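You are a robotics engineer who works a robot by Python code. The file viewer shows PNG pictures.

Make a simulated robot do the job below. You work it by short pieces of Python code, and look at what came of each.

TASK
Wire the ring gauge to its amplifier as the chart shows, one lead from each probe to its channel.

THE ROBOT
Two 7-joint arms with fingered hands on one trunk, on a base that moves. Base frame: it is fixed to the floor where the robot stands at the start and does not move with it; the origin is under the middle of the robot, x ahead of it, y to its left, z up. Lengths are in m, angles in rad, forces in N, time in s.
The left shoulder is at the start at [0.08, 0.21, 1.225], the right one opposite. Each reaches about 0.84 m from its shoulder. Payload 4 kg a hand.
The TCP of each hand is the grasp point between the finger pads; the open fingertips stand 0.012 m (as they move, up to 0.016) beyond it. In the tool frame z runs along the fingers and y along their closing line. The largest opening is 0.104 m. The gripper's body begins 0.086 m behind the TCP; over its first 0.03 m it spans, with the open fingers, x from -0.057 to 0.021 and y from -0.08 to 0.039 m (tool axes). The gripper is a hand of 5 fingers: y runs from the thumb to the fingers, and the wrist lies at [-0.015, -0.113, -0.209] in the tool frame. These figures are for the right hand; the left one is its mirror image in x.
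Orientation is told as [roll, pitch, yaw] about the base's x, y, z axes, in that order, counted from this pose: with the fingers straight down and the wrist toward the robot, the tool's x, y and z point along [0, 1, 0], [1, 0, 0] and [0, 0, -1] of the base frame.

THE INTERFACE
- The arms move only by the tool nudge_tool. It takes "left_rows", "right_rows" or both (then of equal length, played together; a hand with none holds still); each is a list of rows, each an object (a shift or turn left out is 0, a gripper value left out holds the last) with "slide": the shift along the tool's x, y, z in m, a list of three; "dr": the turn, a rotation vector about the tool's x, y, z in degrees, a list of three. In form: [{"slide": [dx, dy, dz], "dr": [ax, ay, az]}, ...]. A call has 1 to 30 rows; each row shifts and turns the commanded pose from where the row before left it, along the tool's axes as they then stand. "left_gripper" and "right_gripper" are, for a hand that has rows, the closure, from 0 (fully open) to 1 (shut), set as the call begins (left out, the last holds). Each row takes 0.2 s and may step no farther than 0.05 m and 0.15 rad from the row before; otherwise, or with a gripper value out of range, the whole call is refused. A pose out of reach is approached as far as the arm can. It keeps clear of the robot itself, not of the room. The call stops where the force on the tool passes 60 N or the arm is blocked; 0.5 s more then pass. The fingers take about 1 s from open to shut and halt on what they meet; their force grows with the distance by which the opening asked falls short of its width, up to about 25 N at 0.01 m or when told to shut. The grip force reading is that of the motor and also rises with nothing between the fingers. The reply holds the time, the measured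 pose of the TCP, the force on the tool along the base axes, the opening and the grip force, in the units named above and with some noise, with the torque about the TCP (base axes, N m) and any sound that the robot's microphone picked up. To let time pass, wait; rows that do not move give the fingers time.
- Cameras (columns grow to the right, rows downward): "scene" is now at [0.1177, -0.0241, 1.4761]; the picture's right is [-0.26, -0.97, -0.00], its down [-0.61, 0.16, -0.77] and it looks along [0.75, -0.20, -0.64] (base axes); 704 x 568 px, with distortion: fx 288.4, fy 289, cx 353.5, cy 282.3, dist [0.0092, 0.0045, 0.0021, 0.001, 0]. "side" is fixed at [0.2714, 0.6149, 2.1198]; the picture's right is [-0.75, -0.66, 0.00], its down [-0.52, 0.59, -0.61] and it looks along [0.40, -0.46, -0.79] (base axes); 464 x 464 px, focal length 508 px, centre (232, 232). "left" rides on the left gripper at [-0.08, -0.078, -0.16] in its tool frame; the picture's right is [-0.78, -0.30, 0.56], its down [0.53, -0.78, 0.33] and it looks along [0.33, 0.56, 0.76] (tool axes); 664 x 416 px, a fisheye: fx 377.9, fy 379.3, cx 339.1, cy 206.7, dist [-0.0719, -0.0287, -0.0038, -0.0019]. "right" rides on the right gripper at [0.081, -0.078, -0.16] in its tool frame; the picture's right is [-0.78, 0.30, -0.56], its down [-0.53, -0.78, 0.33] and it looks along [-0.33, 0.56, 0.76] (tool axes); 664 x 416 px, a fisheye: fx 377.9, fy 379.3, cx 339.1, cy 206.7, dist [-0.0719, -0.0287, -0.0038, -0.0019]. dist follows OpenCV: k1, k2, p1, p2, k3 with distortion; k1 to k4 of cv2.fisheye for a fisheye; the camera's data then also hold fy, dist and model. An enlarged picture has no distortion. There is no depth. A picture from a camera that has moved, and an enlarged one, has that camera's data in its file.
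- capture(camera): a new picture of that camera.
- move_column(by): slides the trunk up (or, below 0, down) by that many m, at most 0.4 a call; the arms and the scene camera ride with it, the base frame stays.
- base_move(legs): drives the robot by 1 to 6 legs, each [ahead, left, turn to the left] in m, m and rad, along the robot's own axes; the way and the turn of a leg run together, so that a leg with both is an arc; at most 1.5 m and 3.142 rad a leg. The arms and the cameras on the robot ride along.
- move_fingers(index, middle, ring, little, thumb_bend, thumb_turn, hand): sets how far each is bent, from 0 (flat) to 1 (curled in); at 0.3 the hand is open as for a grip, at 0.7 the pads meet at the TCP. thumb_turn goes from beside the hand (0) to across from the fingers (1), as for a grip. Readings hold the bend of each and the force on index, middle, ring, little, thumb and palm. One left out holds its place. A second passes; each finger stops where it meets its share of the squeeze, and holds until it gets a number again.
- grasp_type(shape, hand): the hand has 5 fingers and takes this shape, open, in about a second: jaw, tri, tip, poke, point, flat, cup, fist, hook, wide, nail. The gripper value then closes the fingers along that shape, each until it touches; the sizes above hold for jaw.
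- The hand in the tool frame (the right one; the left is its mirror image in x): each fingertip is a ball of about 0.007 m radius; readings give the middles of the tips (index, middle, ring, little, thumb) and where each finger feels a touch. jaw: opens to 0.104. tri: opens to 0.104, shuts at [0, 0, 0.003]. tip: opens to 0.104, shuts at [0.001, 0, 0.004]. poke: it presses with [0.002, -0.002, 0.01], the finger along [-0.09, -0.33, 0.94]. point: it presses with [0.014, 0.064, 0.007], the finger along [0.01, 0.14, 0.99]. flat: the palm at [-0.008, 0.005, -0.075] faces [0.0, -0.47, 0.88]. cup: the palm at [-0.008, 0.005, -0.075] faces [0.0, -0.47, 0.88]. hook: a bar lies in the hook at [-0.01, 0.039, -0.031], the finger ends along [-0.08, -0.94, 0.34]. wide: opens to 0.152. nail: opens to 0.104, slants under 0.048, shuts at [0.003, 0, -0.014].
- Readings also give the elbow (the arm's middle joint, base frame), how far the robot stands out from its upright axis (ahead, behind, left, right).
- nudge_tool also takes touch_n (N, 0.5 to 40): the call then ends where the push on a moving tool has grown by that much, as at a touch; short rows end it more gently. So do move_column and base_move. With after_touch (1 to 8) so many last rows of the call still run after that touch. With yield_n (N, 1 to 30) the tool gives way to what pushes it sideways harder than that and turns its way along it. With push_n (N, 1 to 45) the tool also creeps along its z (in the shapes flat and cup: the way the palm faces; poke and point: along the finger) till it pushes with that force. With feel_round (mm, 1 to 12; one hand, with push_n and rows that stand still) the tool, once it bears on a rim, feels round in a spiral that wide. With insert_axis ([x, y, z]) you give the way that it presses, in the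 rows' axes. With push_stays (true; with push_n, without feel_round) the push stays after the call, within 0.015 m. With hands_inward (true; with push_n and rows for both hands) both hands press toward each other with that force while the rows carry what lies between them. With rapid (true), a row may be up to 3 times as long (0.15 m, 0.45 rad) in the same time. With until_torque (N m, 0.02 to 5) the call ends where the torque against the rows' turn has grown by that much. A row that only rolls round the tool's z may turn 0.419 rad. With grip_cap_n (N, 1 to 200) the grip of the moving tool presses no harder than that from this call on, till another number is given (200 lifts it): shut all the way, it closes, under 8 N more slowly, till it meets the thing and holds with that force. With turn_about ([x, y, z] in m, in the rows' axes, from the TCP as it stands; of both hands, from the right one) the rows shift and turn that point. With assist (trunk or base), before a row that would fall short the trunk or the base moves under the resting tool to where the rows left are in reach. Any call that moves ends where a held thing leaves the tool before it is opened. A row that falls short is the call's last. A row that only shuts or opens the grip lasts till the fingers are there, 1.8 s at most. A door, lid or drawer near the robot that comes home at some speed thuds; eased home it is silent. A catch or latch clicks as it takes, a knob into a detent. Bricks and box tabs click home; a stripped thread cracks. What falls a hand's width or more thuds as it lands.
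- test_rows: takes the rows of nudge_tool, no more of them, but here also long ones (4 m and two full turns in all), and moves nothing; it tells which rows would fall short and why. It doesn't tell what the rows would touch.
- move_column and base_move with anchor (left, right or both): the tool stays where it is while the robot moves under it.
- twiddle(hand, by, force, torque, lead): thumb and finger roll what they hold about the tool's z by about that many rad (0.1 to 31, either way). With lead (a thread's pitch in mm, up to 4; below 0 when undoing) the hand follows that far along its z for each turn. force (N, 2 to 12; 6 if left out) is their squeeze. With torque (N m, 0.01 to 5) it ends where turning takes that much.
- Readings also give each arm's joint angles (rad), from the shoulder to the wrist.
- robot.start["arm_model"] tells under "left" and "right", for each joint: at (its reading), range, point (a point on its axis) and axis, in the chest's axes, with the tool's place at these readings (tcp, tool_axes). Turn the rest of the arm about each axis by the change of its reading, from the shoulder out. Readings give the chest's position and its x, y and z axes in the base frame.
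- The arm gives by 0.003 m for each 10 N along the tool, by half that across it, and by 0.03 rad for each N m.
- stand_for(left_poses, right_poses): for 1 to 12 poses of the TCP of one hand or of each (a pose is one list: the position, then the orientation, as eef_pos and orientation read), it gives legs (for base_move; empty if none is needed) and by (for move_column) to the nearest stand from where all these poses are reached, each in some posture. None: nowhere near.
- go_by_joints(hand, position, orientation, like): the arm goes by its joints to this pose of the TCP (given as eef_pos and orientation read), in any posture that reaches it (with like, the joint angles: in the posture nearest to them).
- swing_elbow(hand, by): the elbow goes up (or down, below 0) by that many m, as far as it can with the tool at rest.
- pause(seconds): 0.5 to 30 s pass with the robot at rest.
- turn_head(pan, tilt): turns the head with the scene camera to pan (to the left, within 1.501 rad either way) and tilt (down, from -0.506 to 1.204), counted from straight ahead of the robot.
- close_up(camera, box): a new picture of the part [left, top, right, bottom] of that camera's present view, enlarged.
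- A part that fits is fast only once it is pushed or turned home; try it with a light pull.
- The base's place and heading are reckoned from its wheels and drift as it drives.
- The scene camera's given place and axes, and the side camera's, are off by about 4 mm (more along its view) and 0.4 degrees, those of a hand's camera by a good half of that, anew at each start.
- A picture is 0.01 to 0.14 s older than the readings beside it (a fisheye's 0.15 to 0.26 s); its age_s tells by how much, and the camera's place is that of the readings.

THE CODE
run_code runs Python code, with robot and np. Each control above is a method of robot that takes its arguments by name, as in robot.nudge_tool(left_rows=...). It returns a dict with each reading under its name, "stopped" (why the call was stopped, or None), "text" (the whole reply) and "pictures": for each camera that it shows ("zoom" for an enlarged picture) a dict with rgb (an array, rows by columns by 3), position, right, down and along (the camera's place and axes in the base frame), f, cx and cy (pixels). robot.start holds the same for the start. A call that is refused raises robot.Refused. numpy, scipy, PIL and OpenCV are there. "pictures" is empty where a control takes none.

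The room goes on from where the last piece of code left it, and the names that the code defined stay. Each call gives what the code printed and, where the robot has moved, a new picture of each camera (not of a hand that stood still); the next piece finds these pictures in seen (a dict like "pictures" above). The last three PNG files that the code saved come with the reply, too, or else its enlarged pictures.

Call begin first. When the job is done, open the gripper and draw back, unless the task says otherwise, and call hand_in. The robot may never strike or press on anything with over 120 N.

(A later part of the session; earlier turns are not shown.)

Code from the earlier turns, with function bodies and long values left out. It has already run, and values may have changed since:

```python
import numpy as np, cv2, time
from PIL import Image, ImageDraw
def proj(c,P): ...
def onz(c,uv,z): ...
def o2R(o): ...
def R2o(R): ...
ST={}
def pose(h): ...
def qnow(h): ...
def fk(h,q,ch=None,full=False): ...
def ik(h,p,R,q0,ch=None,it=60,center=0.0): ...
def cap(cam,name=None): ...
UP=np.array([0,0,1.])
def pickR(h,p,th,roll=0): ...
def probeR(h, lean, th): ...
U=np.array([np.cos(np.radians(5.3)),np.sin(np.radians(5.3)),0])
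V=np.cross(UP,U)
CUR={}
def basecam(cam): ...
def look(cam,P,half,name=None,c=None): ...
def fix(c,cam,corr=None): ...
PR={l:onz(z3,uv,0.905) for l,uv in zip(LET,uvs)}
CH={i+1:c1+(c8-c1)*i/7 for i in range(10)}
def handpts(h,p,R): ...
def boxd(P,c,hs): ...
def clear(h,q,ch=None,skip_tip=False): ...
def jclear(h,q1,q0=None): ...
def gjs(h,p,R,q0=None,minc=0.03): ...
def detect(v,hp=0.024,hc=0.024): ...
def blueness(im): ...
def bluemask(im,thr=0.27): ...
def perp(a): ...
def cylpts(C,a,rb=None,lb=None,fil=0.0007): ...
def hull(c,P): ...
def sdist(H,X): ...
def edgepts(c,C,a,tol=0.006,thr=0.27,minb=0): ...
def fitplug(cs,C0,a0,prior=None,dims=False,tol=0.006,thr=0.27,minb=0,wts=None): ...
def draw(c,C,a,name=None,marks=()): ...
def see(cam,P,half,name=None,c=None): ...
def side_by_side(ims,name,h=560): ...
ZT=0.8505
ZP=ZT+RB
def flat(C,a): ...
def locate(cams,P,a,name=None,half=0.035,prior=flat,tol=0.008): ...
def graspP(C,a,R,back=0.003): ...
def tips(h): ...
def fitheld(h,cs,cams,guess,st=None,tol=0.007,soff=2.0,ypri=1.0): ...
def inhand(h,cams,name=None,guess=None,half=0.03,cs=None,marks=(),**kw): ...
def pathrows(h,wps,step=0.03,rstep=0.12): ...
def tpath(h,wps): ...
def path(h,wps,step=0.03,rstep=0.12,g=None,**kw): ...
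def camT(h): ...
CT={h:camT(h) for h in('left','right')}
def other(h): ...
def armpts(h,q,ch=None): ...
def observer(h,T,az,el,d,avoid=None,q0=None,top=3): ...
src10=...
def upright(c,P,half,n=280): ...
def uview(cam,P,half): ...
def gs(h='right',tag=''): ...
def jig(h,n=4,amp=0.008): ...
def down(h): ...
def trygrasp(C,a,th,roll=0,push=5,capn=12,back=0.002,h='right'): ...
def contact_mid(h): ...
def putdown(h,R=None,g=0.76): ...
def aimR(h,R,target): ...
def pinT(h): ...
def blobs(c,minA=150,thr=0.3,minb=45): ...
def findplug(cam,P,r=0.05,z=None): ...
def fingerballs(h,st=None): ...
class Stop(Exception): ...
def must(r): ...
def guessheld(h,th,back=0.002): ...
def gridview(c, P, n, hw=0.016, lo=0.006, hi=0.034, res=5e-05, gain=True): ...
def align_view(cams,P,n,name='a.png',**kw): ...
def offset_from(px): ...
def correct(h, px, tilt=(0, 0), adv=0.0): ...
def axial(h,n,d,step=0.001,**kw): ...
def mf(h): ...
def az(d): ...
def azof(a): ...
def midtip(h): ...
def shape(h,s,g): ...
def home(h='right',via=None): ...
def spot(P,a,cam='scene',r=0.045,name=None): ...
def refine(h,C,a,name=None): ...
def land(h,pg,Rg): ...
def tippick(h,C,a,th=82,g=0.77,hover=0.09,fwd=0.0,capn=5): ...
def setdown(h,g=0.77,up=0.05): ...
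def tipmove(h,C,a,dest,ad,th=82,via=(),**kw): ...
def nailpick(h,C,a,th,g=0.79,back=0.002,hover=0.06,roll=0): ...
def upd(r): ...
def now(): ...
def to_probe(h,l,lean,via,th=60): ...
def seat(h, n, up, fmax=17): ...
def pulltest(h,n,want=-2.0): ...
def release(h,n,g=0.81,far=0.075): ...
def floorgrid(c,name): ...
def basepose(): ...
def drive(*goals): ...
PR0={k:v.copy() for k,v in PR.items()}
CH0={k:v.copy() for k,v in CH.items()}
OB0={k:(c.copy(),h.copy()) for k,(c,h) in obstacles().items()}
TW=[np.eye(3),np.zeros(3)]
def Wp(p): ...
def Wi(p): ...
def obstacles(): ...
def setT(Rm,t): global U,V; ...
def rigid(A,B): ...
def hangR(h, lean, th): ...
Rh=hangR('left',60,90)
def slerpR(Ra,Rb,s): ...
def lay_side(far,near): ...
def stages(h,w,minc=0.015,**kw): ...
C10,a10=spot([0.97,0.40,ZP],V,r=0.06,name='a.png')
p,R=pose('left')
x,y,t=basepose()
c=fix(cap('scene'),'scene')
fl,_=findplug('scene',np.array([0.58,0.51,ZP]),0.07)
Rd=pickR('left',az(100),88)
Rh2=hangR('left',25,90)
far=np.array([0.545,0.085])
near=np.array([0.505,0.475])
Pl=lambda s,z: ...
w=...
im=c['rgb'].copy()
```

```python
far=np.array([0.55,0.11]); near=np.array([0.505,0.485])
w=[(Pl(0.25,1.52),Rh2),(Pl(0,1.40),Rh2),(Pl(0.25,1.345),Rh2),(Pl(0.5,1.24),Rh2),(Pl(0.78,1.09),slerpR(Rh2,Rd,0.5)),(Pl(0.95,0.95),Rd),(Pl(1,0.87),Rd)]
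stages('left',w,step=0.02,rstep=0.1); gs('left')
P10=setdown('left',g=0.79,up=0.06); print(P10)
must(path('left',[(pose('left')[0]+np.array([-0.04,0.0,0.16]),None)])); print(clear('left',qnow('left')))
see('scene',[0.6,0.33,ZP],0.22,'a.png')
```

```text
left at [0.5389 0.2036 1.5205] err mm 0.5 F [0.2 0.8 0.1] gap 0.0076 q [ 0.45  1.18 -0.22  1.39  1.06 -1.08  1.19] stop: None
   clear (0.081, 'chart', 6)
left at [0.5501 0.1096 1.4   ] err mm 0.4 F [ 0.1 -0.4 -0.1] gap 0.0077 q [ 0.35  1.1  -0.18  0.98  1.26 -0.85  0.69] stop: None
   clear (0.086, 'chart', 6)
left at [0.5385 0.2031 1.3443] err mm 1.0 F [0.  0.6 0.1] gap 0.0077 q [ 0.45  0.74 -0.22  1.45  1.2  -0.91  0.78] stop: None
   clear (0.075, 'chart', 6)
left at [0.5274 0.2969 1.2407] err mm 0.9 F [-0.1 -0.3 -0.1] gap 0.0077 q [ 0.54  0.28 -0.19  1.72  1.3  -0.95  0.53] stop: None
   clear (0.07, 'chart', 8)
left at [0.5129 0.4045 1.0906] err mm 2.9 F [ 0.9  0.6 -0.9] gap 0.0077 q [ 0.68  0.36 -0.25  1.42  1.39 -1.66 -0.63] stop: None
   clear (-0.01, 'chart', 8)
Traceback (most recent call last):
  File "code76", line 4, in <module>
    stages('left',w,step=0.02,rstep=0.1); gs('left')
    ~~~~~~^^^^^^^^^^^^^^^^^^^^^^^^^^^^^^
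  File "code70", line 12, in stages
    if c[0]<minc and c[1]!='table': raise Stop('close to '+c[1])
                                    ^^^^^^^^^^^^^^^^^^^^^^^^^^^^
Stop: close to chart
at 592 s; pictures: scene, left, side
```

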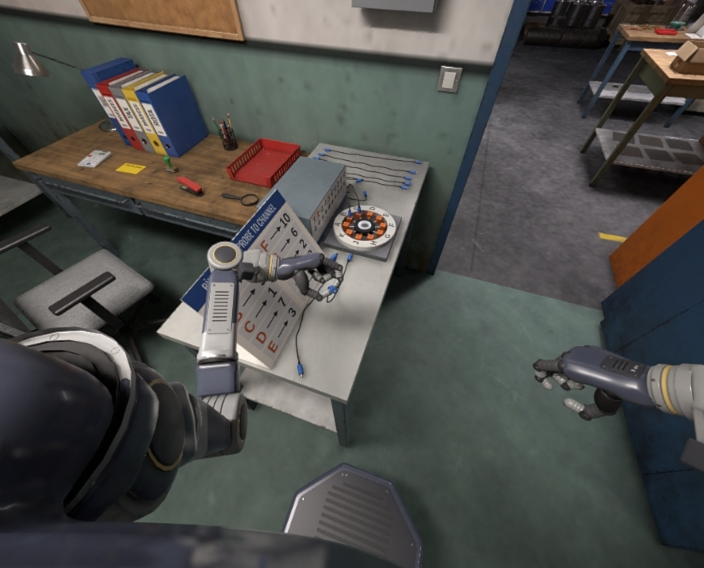

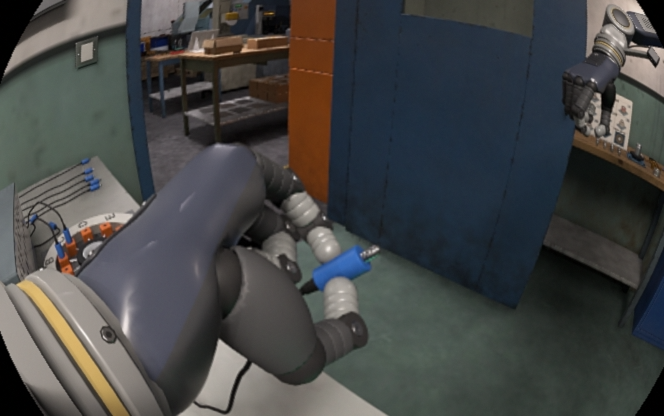

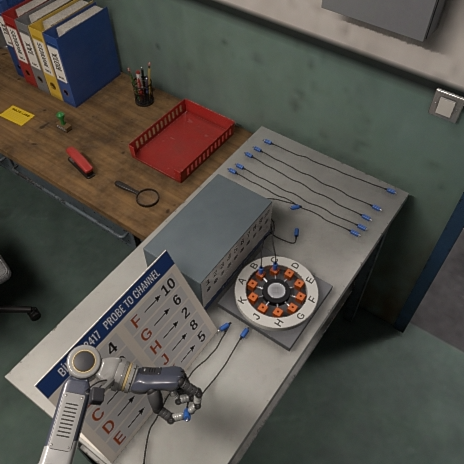

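```python
src18=r'''
for k in('chart','chartlow'): OB0.pop(k,None)
OB0['chartback']=(np.array([0.84,0.375,0.91]),np.array([0.035,0.2,0.06]))
CHT=np.array([[0.686,0.579,ZT],[0.722,0.157,ZT],[0.822,0.592,1.125]])
def chartd(P):
    x=Wi(P)-CHT[0]; e1=CHT[1]-CHT[0]; e2=CHT[2]-CHT[0]
    s=np.clip(x@e1/(e1@e1),0,1); t=np.clip(x@e2/(e2@e2),0,1); return float(np.linalg.norm(x-s*e1-t*e2))-0.004
def envd(x): return min([(float(boxd(x,*b)),k) for k,b in obstacles().items()]+[(chartd(x),'chart')])
def clear(h,q,ch=None,skip_tip=False):
    p,R,P,A=fk(h,q,ch,True); pts=handpts(h,p,R)[1 if skip_tip else 0:]+[(P[3],0.065),((P[3]+P[5])/2,0.055),(P[5],0.06)]
    out=[]
    for i,(x,r) in enumerate(pts):
        d,k=envd(x); out.append((round(d-r,3),k,i))
    return min(out)
'''
open('lib18.py','w').write(src18); exec(src18)
src10=src10.replace("c1=min(boxd(x,*b)-r for x,r in hp for b in obstacles().values())","c1=min(envd(x)[0]-r for x,r in hp)"); exec(src10)
print(clear('left',qnow('left')))
stages('left',w[5:],step=0.02,rstep=0.1); gs('left')
P10=setdown('left',g=0.79,up=0.06); print(P10)
must(path('left',[(pose('left')[0]+np.array([-0.04,0.0,0.16]),None)])); print(clear('left',qnow('left')))
see('scene',[0.6,0.33,ZP],0.22,'a.png')
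```

```text
(0.025, 'chart', 9)
left at [0.5079 0.4647 0.9491] err mm 1.9 F [ 0.1  0.  -0.5] gap 0.0077 q [ 0.7   0.26 -0.6   1.53  0.8  -1.73 -1.42] stop: None
   clear (0.113, 'chart', 8)
left at [0.5039 0.4841 0.8684] err mm 2.1 F [-0.4 -0.9  0.4] gap 0.0077 q [ 0.74  0.14 -0.59  1.38  0.72 -1.56 -1.62] stop: None
   clear (0.062, 'table', 2)
 gap 0.0077 f [10.5, 0.0, 0.1, 0.1, 10.0, 0.0] tips [-0.0044  0.0098 -0.014 ] [-0.0029 -0.0125 -0.0151] touch [[-0.0027, 0.0049, -0.012], None, None, None, [-0.0034, -0.0083, -0.014]] 
[0.5046 0.4866 0.8581]
left at [0.4668 0.4855 1.0641] err mm 2.1 F [0.5 0.1 0.8] gap 0.0216 q [ 0.57  0.34 -0.55  1.87  0.91 -1.94 -1.04] stop: None
(0.163, 'chart', 8)
at 603 s; pictures: scene, left, side, a.png
```

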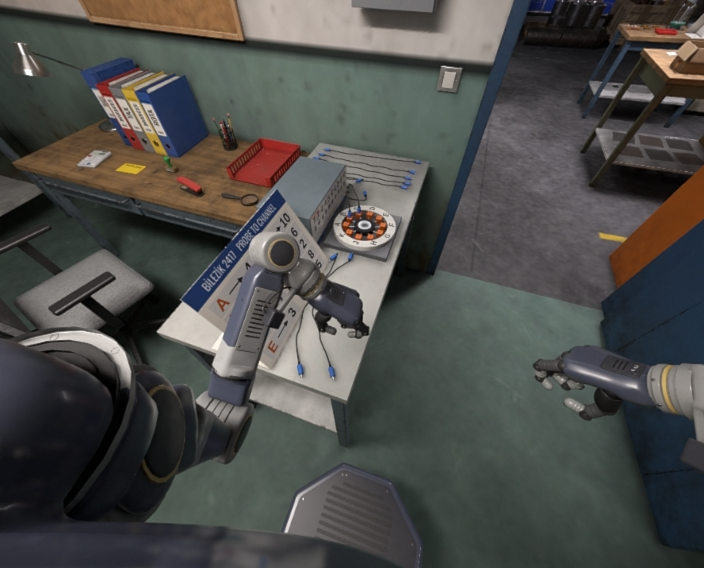

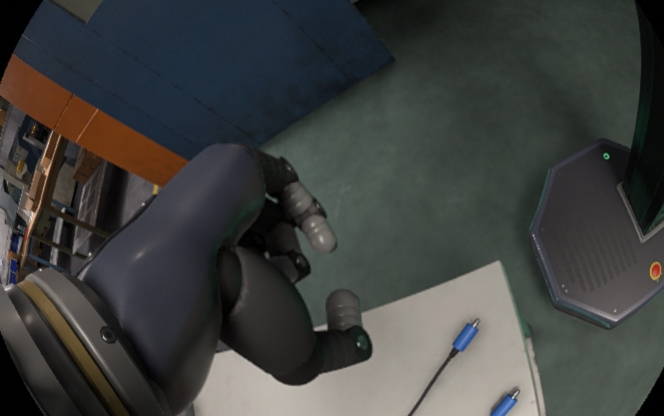

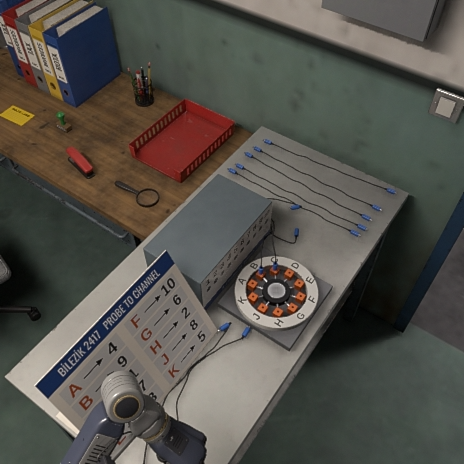

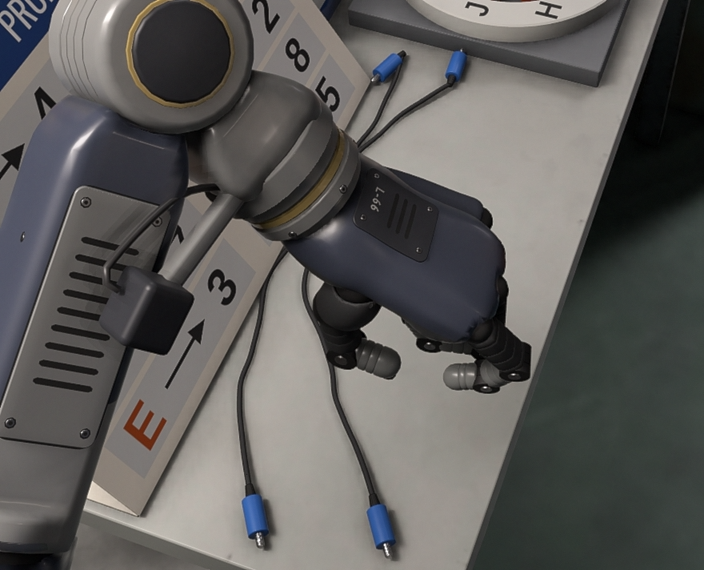

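```python
upd(robot.move_column(by=0.05))
drive((0.30,1.06,-86),(0.04,1.04,4))
upd(robot.turn_head(pan=-0.1,tilt=0.95))
drive((0.07,-0.03,4))
c=fix(cap('scene','a.png'),'scene')
```

```text
base [0.041  1.0457 0.073 ] None
base [ 0.0773 -0.0369  0.064 ] None
at 619 s; pictures: scene, right, left, side, a.png
```

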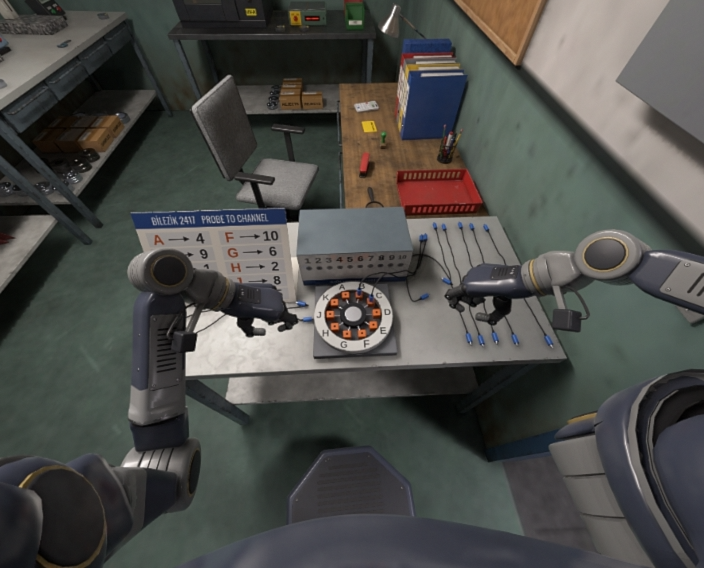

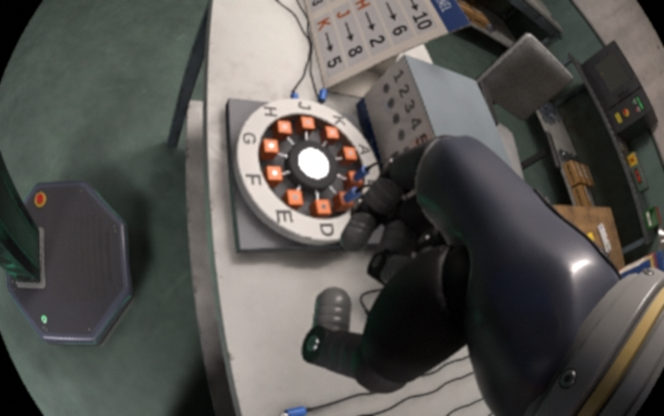

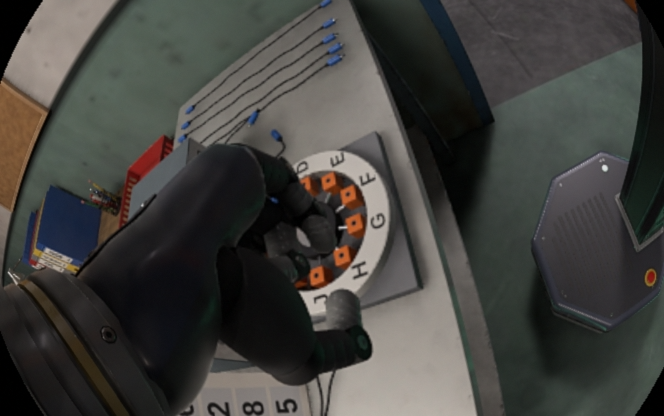

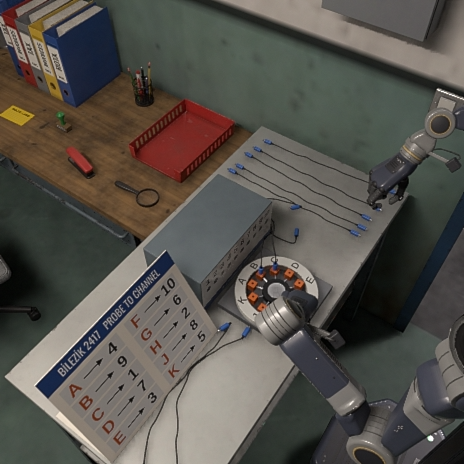

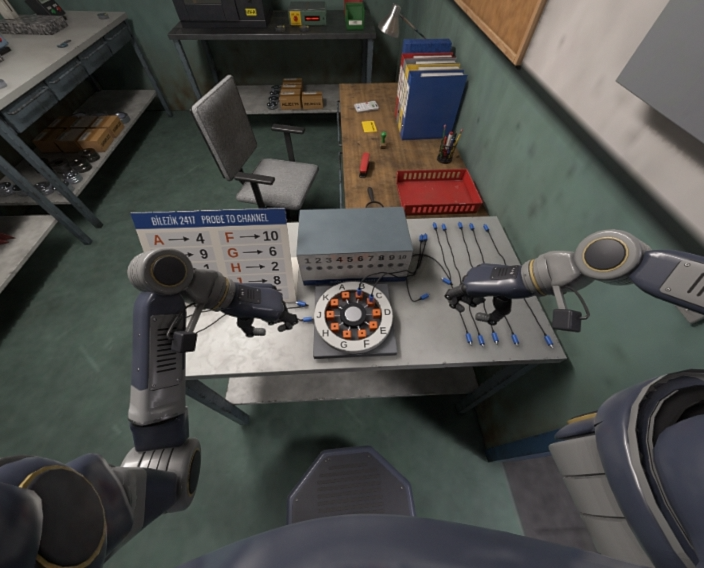

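```python
src19=r'''
def register(cam='scene',hp=0.014,hc=0.02,amp=True):
    c0=basecam(cam); A=[];B=[]; rc=np.mean(list(PR.values()),0)
    for P,half in [(rc,0.09)]+([(CH[3],0.08),(CH[8],0.08)] if amp else []):
        v=dict(cam=cam,z=look(cam,P,half,c=c0)); detect(v,hp,hc); c=fix(v['z'],cam)
        for k,uv in v['obs']:
            Q=PR0[k] if k in PR0 else CH0[k]; A.append(Q); B.append(onz(c,uv,Q[2]))
    A=np.array(A);B=np.array(B); Rm,t=rigid(A,B); e=np.linalg.norm((A@Rm.T+t-B)[:,:2],axis=1); ok=e<max(0.0015,2*np.median(e))
    if ok.sum()<5: raise Stop('few holes')
    setT(*rigid(A[ok],B[ok]))
def stand(x,y,hd=0):
    # base place in the table's first frame; heading counted from square to the table
    P=Wp([x,y,0]); return drive((P[0],P[1],azof(U)+hd if azof(U)<180 else azof(U)-360+hd))
'''
open('lib19.py','w').write(src19); exec(src19)
setT(*rigid([CH0[1],CH0[10],np.mean(list(PR0.values()),0)],[onz(c,(308,268),0.944),onz(c,(404,265),0.944),onz(c,(353,313),0.895)]))
stand(0.24,0.0)
upd(robot.move_column(by=-0.07)); upd(robot.turn_head(pan=0,tilt=1.0))
register(); print(ST['chest position']); now()
```

```text
resid mm [6.4 7.9 1.5]
T yaw -5.55 ring shift mm [-61.1 -20.6   0. ]
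base [ 0.1826  0.0232 -0.004 ] None
resid mm [0.1 0.4 0.4 0.2 0.1 0.1 0.1 0.2 0.2 0.3 0.4 0.1 0.3 0.1 0.1 0.2 0.3 0.1]
resid mm [0.1 0.4 0.4 0.2 0.1 0.1 0.1 0.2 0.2 0.3 0.4 0.1 0.3 0.1 0.1 0.2 0.3 0.1]
T yaw -4.64 ring shift mm [-61.5 -20.7   0. ]
[0.186, 0.0218, 1.3568]
wall 03:29 sim 623.8
at 624 s; pictures: scene, right, left, side, 717_zoom.png, 718_zoom.png, 719_zoom.png
```

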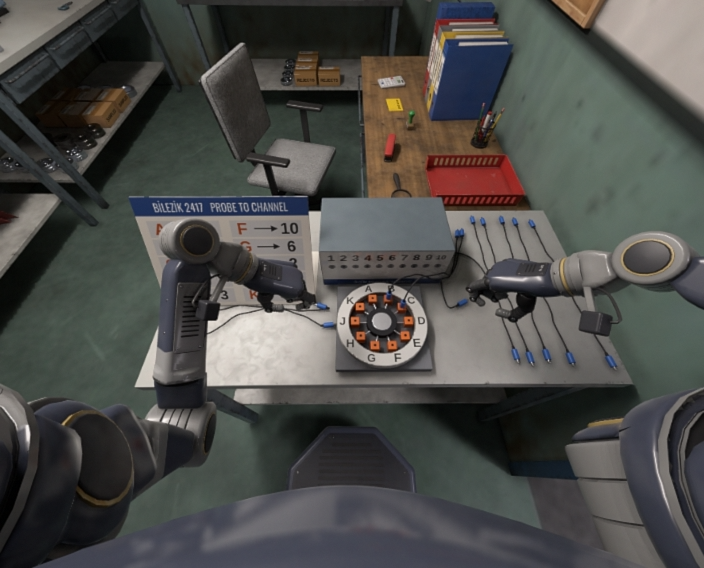

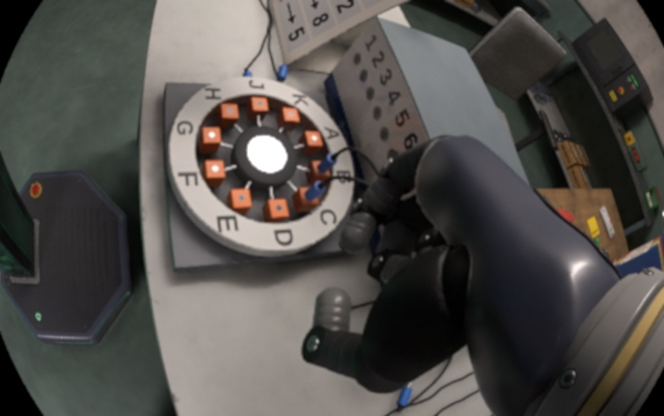

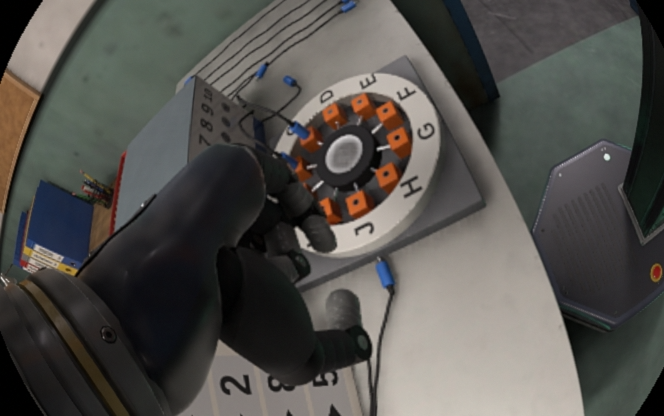

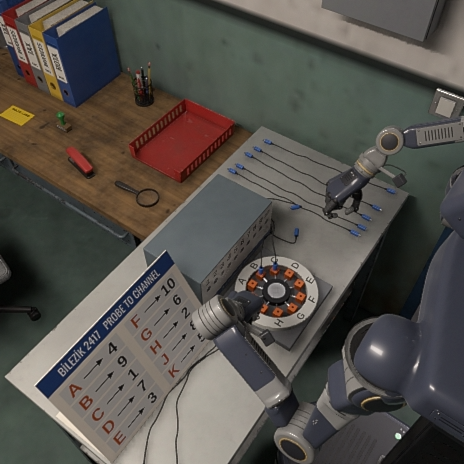

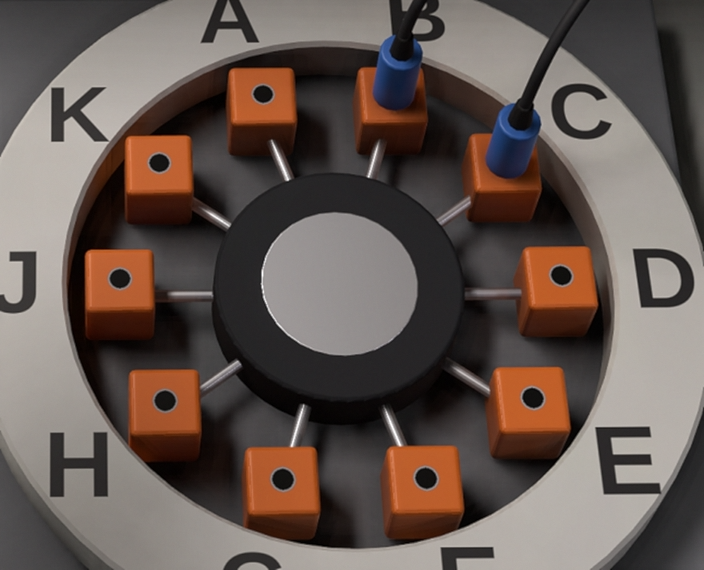

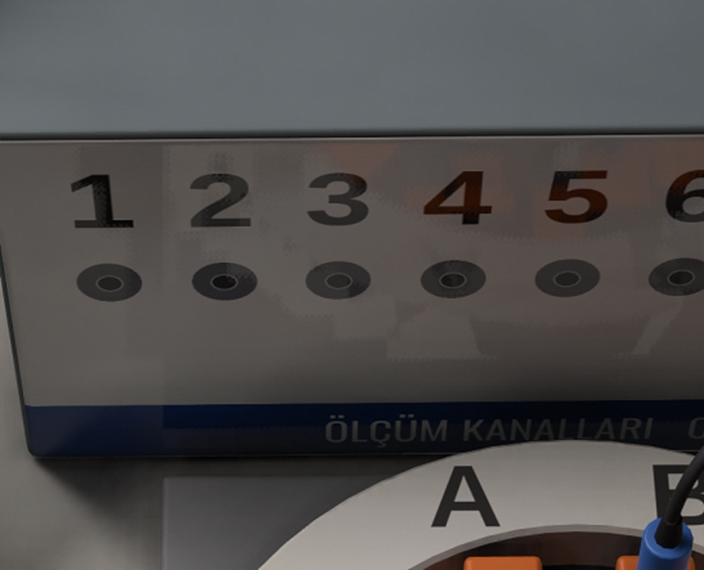

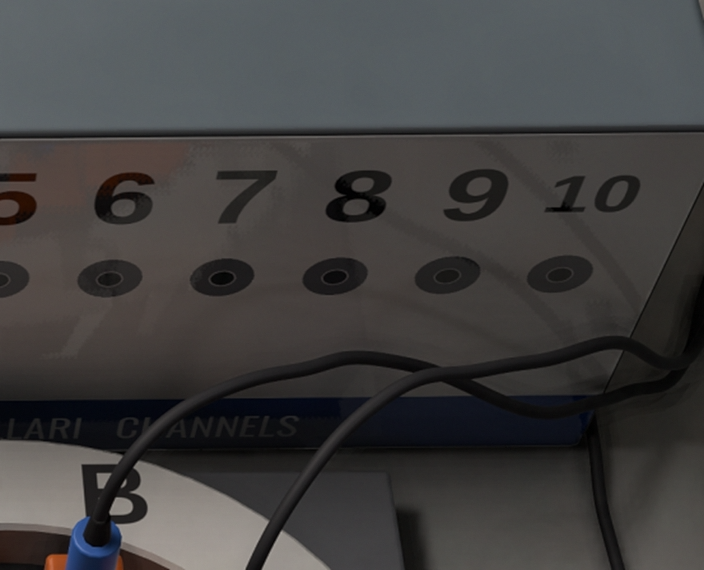

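```python
src20=r'''
TB=[TW[0].copy(),TW[1].copy()]      # table frame -> believed base frame
setT(np.eye(3),np.zeros(3))
RAW=dict(ST)
def b2w(p): return TB[0].T@(np.array(p,float)-TB[1])
def wc(c):
    d=dict(c); d['position']=b2w(c['position'])
    for k in('right','down','along'): d[k]=TB[0].T@np.array(c[k])
    return d
def refresh():
    ST.clear(); ST.update(RAW); Ri=TB[0].T
    for h in('left','right'):
        ST[h+'_eef_pos']=b2w(RAW[h+'_eef_pos']); ST[h+'_elbow']=np.round(b2w(RAW[h+'_elbow']),3)
        ST[h+'_orientation']=R2o(Ri@o2R(RAW[h+'_orientation']))
        for k in('_contact_force','_mean force','_moment'):
            if h+k in RAW: ST[h+k]=[round(float(x),2) for x in Ri@np.array(RAW[h+k])]
    ST['chest position']=b2w(RAW['chest position']); ST['chest axes']=(Ri@np.array(RAW['chest axes']).T).T
    x,y,t=RAW['robot x, y, heading']; P=b2w([x,y,0]); ST['robot x, y, heading']=[P[0],P[1],t-np.arctan2(TB[0][1,0],TB[0][0,0])]
def upd(r):
    for h in('left','right'):
        for k in('_touch','_mean force'):
            if h+'_eef_pos' in r and h+k not in r: RAW.pop(h+k,None)
    RAW.pop('heard',None)
    if r.get('heard'): print('   HEARD',r['heard'])
    RAW.update({k:v for k,v in r.items() if k!='pictures'}); refresh(); return r
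def zoom(cam,box,name=None):
    z=wc(robot.close_up(camera=cam,box=[float(b) for b in box])['pictures']['zoom'])
    if name: Image.fromarray(z['rgb']).save(name)
    return z
def cap(cam,name=None):
    c=wc(robot.capture(camera=cam)['pictures'][cam])
    if name: Image.fromarray(c['rgb']).save(name)
    return c
def basecam(cam): CUR[cam]=cap(cam); return CUR[cam]
def last(cam): return fix(wc(seen[cam]),cam)
def gj(h,p,R,like=None):
    a=dict(hand=h,position=[float(x) for x in TB[0]@np.array(p)+TB[1]],orientation=[float(x) for x in R2o(TB[0]@R)])
    if like is not None: a['like']=[float(x) for x in like]
    r=upd(robot.go_by_joints(**a)); print(h,'gj',pose(h)[0],'q',np.round(qnow(h),2),'elbow',ST[h+'_elbow'],'stop',r['stopped']); return r
def setT(Rm,t):
    TB[0],TB[1]=TB[0]@Rm,TB[0]@np.array(t)+TB[1]; refresh()
    print('re-registered: yaw %.2f'%np.degrees(np.arctan2(Rm[1,0],Rm[0,0])),'ring shift mm',np.round((Rm@[0.669,-0.036,0]+t-[0.669,-0.036,0])*1e3,1))
def stand(x,y,hd=0): return drive((x,y,azof(U)+hd))
refresh()
'''
open('lib20.py','w').write(src20); exec(src20)
print(basepose(),pose('left')[0],pose('right')[0],U)
register(amp=False)
must(path('left',[([0.58,0.33,1.10],pickR('left',az(240),80))],step=0.04,rstep=0.14))
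see('scene',[0.63,0.24,ZP],0.17,'a.png')
fl,c=findplug('scene',np.array([0.66,0.13,ZP]),0.08); print(fl); Image.fromarray(c['rgb']).save('b.png')
```

```text
T yaw 0.00 ring shift mm [0. 0. 0.]
[0.2391 0.0093 0.079 ] [0.6073 0.165  1.0442] [ 0.6192 -0.2236  1.0885] [0.9948 0.1019 0.    ]
resid mm [0.1 0.3 0.2 0.2 0.1 0.2 0.3 0.1]
resid mm [0.1 0.3 0.2 0.2 0.1 0.2 0.3 0.1]
re-registered: yaw 0.03 ring shift mm [0.  0.1 0. ]
left at [0.5772 0.333  1.0989] err mm 4.2 F [ 0.41 -0.17  0.3 ] gap 0.0216 q [ 1.17  0.45 -0.53  1.98  1.03 -2.01 -0.58] stop: None
[(array([0.6603, 0.107 , 0.8575]), array([ 0.2107, -0.9775,  0.    ])), (array([0.7161, 0.1341, 0.8575]), array([0.2451, 0.9695, 0.    ]))]
at 626 s; pictures: scene, left, side, a.png, b.png
```

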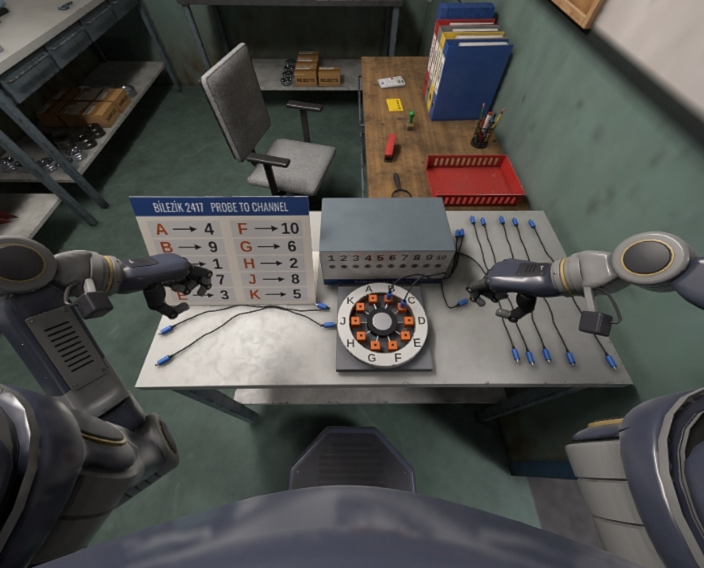

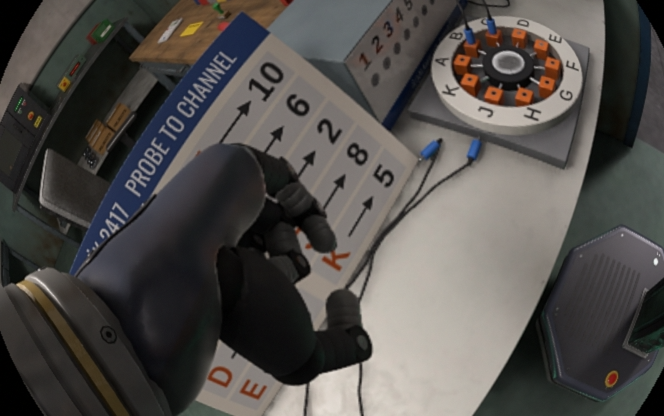

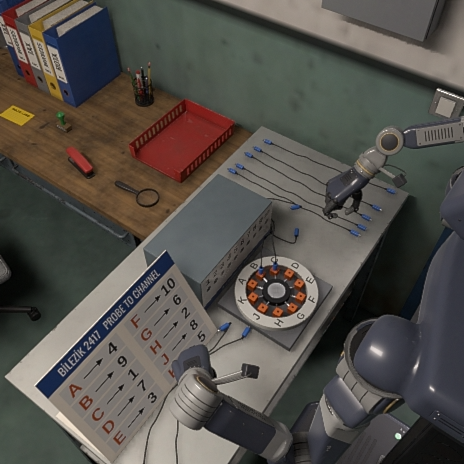

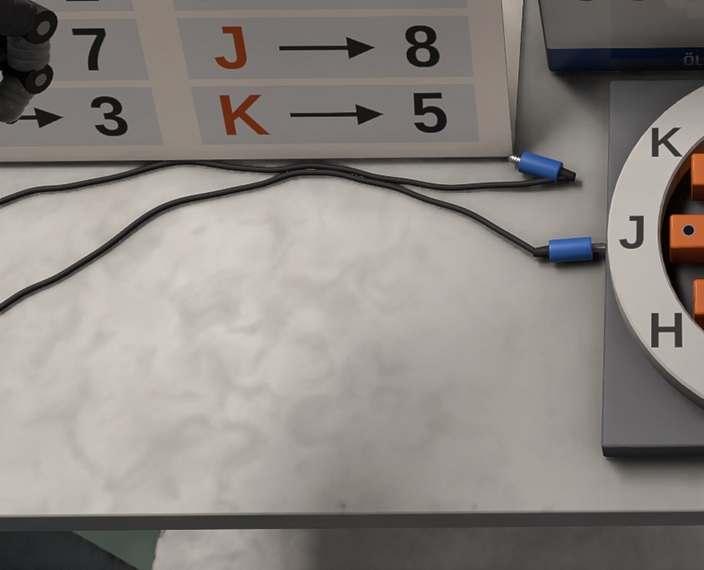

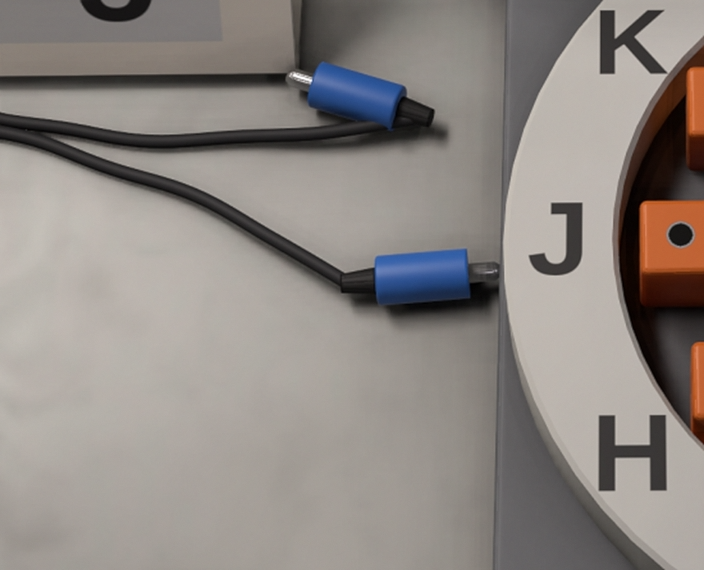

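```python
C,a=spot([0.660,0.107,ZP],az(282))
P=tipmove('left',C,a,[0.575,0.17],az(215)); print(P,qnow('left'))
C,a=spot(P,az(215))
nailpick('left',C,a,58)
inhand('left',['left'],'b.png',th0=60); print(qnow('left'))
```

```text
spot [0.6603 0.1071 0.8575] az 281 [(225, 0.93)] others []
left at [0.6622 0.1091 0.8751] err mm 1.1 F [0.5  0.04 0.1 ] gap 0.0231 q [ 0.85 -0.22 -1.1   1.65 -0.31 -0.91  0.43] stop: None
refine [0.658  0.1072 0.8575] az 282 [(184, 0.41)] shift mm 2.3
landed tips z 0.8584 0.8595 [0.1, 0.0, 0.1, 0.0, 1.4, 0.0] touch
shut gap 0.006 f [5.5, 0.0, 0.0, 0.1, 7.3, 0.0] tips [-0.001   0.011   0.0038] [ 0.0003 -0.0133  0.004 ] touch [[0.0004, 0.0073, 0.0051], None, None, None, [0.0009, -0.009, 0.0058]] 
left at [0.5764 0.1707 0.8738] err mm 2.0 F [-0.5  -0.04  0.  ] gap 0.0059 q [ 0.59 -0.11 -0.36  1.66  0.62 -1.48 -1.25] stop: None
moved gap 0.0059 f [5.2, 0.1, 0.0, 0.0, 4.9, 0.0] tips [-0.001   0.011   0.0038] [ 0.0003 -0.0133  0.004 ] touch [[-0.0004, 0.0069, 0.0052], None, None, None, [-0.0003, -0.0071, 0.0053]] 
[0.5751 0.1703 0.8597] [ 0.578 -0.093 -0.36   1.785  0.621 -1.587 -1.162]
spot [0.575  0.1663 0.8575] az 214 [(228, 0.59)] others []
left at [0.5735 0.1638 0.8572] err mm 2.4 F [0.3  0.02 0.3 ] gap 0.0231 q [ 0.55  0.16 -0.36  1.25  0.85 -1.67 -1.09] stop: None
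refine [0.5763 0.1704 0.8574] az 215 [(190, 0.45)] shift mm 4.3
landed tips z 0.8570 0.8571 [0.0, 1.2, 0.1, 0.0, 0.0, 0.1] touch
shut gap 0.0094 f [6.4, 0.0, 0.0, 0.0, 5.1, 0.0] tips [-0.0031  0.0106 -0.0137] [-0.0036 -0.0147 -0.0148] touch [[-0.0018, 0.0068, -0.0138], None, None, None, [-0.0044, -0.0081, -0.015]] 
lift gap 0.0083 f [5.2, 0.0, 0.0, 0.1, 5.2, 0.0] tips [-0.0042  0.0111 -0.0131] [-0.0036 -0.0147 -0.0148] touch [[-0.0036, 0.0065, -0.013], None, None, None, [-0.0037, -0.0079, -0.0148]] 
in hand [-0.0037 -0.0019 -0.0125] [-0.8669 -0.0358  0.4972] theta 60.2 [(98, 0.71)] offs mm [array([0., 0., 0.])]
[ 0.546  0.155 -0.353  1.258  0.834 -1.667 -1.091]
at 655 s; pictures: scene, left, side, b.png
```

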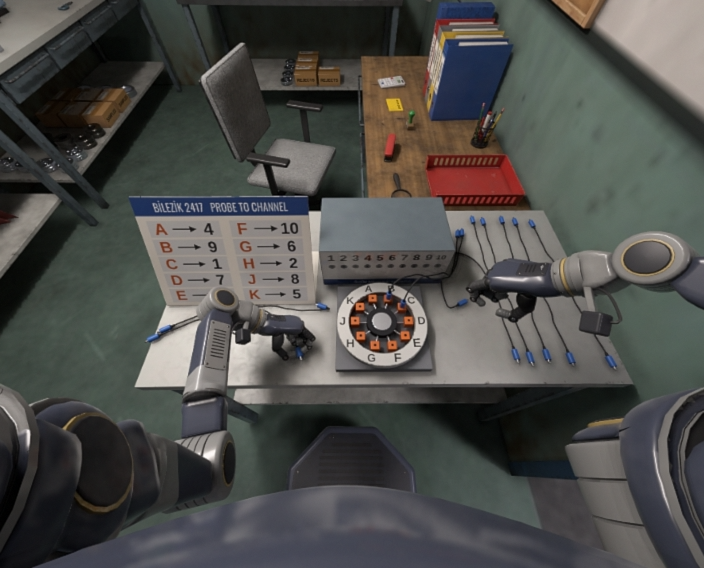

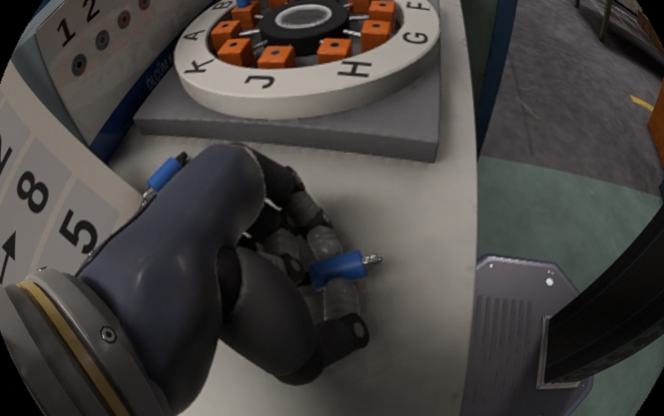

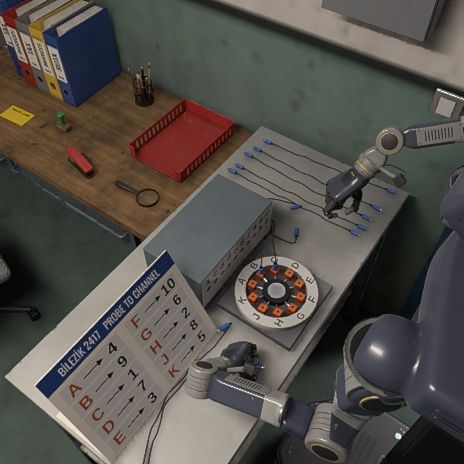

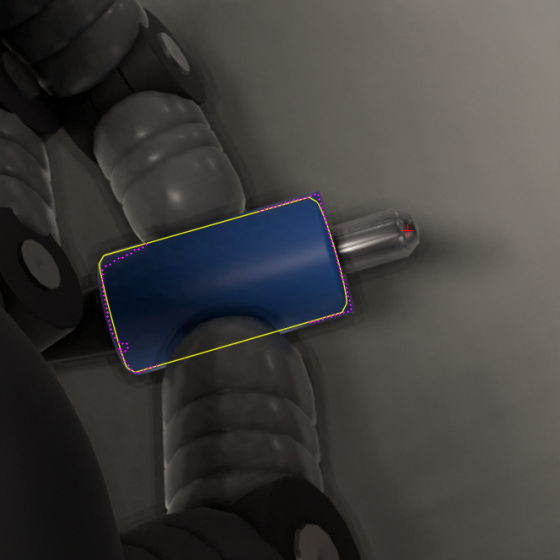

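```python
Rp=aimR('left',probeR('left',162,60),-UP); pA=PR['A']+UP*0.005-Rp@pinT('left')
qA,e=ik('left',pA,Rp,qnow('left'),center=0.3); print(qA,e,clear('left',qA))
RC=np.array([0.668,-0.036,0.91])
ob=observer('right',RC,252,24,0.33,avoid=armpts('left',qA),top=5,q0=np.array([0.9,0.5,-1.0,1.4,1.9,-1.6,-2.2]))
for o in ob[:5]: print(np.round(fk('right',o[3],full=True)[2][[3,5]],2).ravel(), tpath('right',[(o[1]+np.array([-0.02,-0.05,0.04]),o[2]),(o[1],o[2])]), jclear('right',o[3]))
```

```text
[ 0.2869  0.18   -0.7197  1.2792  1.2807 -0.7251 -2.5698] 2.1733544221647994e-06 (0.013, 'ring', 0)
obs 0.7 [ 0.72  -0.201  0.996] [ 1.28  0.36 -0.84  1.41  1.47 -1.57 -2.04] (0.092, np.float64(0.156), (208, 110))
obs 0.68 [ 0.719 -0.193  1.023] [ 1.2   0.39 -0.76  1.12  1.88 -1.62 -1.76] (0.095, np.float64(0.15), (118, 260))
obs 0.67 [ 0.723 -0.196  1.054] [ 1.24  0.3  -0.68  1.43  1.66 -1.64 -2.18] (0.087, np.float64(0.161), (118, 130))
obs 0.67 [ 0.737 -0.217  1.018] [ 1.21  0.33 -0.66  1.32  1.61 -1.55 -1.94] (0.079, np.float64(0.175), (118, 130))
obs 0.66 [ 0.665 -0.151  1.021] [ 1.39  0.55 -1.25  1.34  1.88 -1.67 -2.15] (0.095, np.float64(0.115), (208, 260))
[ 0.35 -0.29  1.07  0.63 -0.39  1.12] every row is in reach (0.079, 'amp', 0)
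[ 0.37 -0.29  1.07  0.64 -0.42  1.05] every row is in reach (0.088, 'amp', 0)
[ 0.35 -0.27  1.07  0.62 -0.4   1.11] every row is in reach (0.1, 'amp', 0)
[ 0.36 -0.27  1.07  0.62 -0.41  1.09] every row is in reach (0.074, 'amp', 0)
[ 0.36 -0.35  1.1   0.66 -0.37  1.11] every row is in reach (0.114, 'ring', 0)
at 655 s; pictures: scene, side
```

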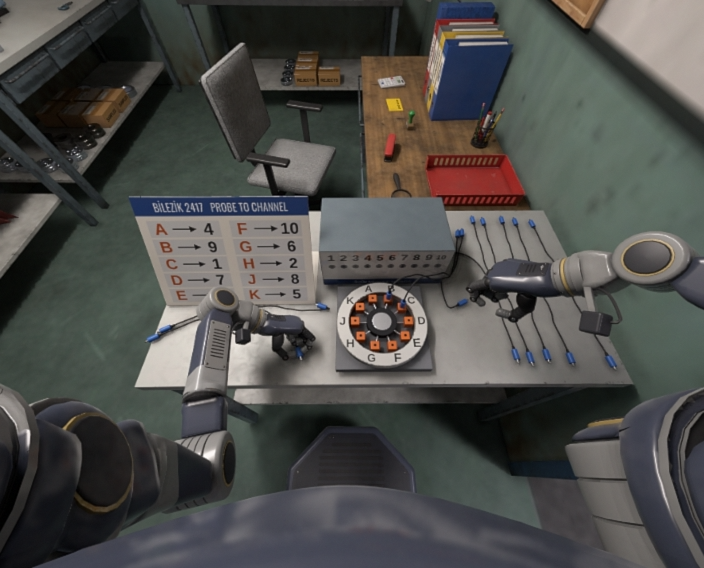

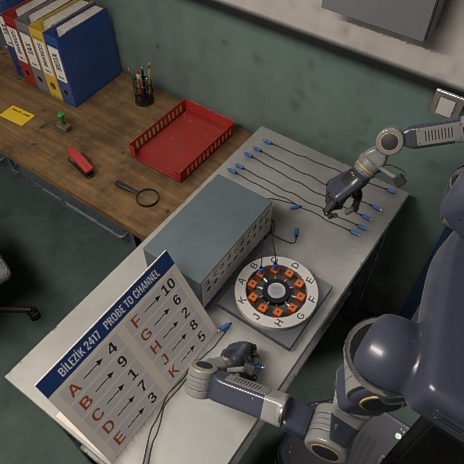

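```python
o=ob[2]; OBSR=(o[1],o[2],o[3]); must(gj('right',o[1],o[2],o[3]))
to_probe('left','A',162,[[0.66,0.10,0.96]]); print(clear('left',qnow('left')))
align_view(['left','right'],PR['A'],UP)
```

```text
right gj [ 0.7211 -0.1961  1.0534] q [ 1.24  0.29 -0.66  1.45  1.65 -1.65 -2.18] elbow [ 0.355 -0.266  1.063] stop None
left at [ 0.7474 -0.0127  0.9464] err mm 3.0 F [ 0.47  0.34 -0.2 ] gap 0.0081 q [ 0.2   0.15 -0.59  1.38  1.17 -0.78 -2.47] stop: None
 gap 0.0081 f [9.4, 0.1, 0.1, 0.0, 9.4, 0.1] tips [-0.0039  0.0094 -0.0135] [-0.0036 -0.013  -0.015 ] touch [[-0.004, 0.0064, -0.0145], None, None, None, [-0.0038, -0.0082, -0.0144]] 
elbow [0.327 0.244 1.062]
left at [ 0.7429 -0.014   0.9196] err mm 2.1 deg 0.3 F [ 1.25 -0.6  -0.1 ] stop: None
camera at [0.5969 0.1145 0.9265] from ring centre 0.167
(0.014, 'ring', 0)
panel width 641 20 px/mm; e [array([-0.6755, -0.7374,  0.    ]), array([ 0.8959, -0.4442,  0.    ])]
at 666 s; pictures: scene, right, left, side, a.png
```

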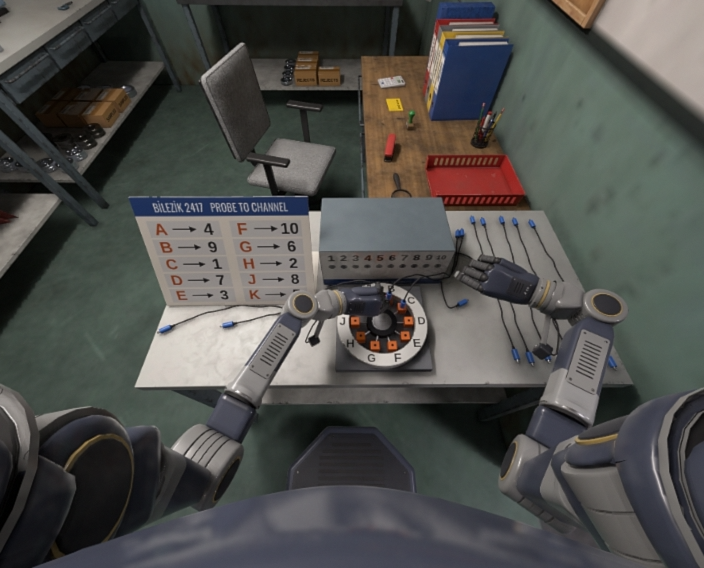

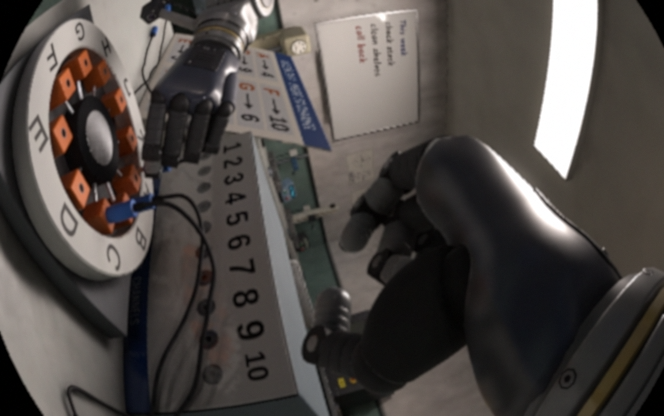

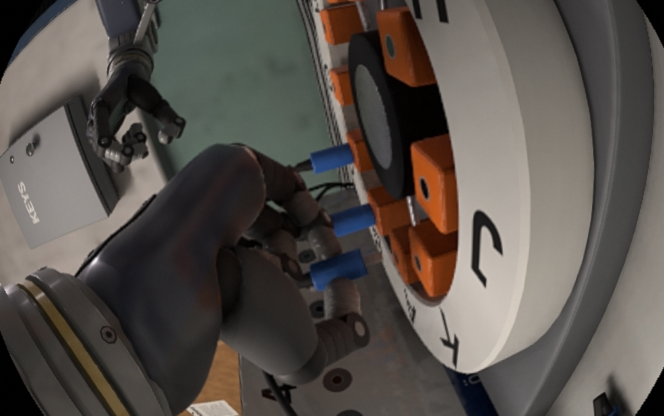

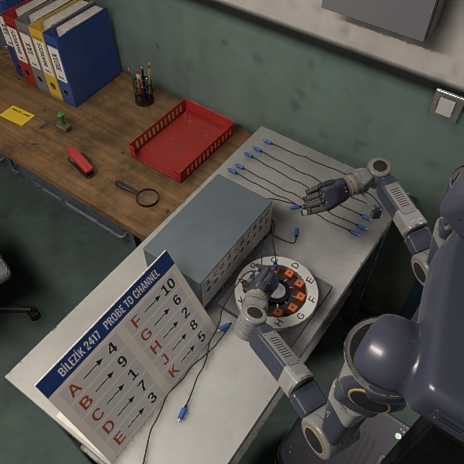

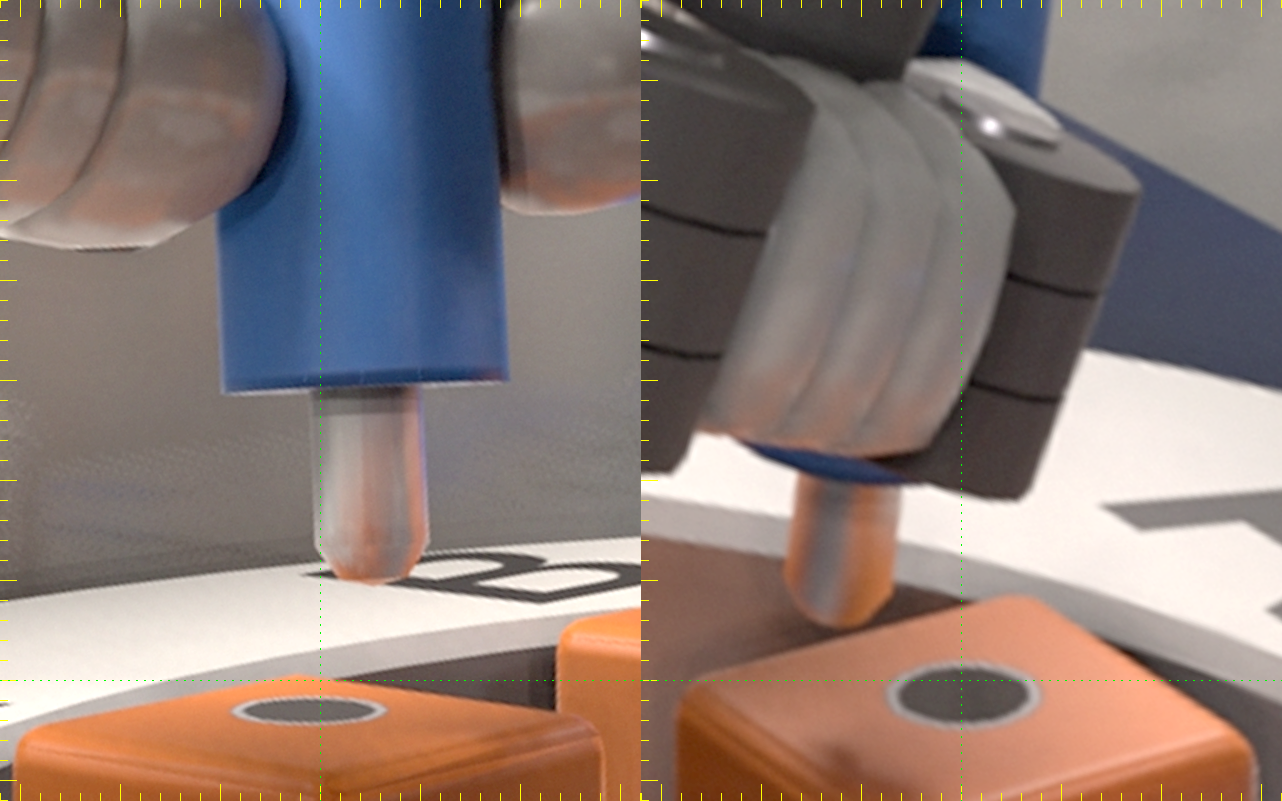

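```python
correct('left',[63,-128],(2.2,-6),0.002)
print(pose('left')[0]+pose('left')[1]@CT['left']['position'])
align_view(['left','right'],PR['A'],UP)
```

```text
offset mm [-6.37  1.56  0.  ] tilt [-5.6  2.2  0. ]
left at [ 0.7475 -0.0143  0.9205] err mm 1.8 deg 0.1 F [ 0.23 -0.38  0.  ] stop: None
[0.6018 0.1142 0.9079]
panel width 641 20 px/mm; e [array([-0.683 , -0.7304,  0.    ]), array([ 0.8957, -0.4447,  0.    ])]
at 667 s; pictures: scene, left, side, a.png
```

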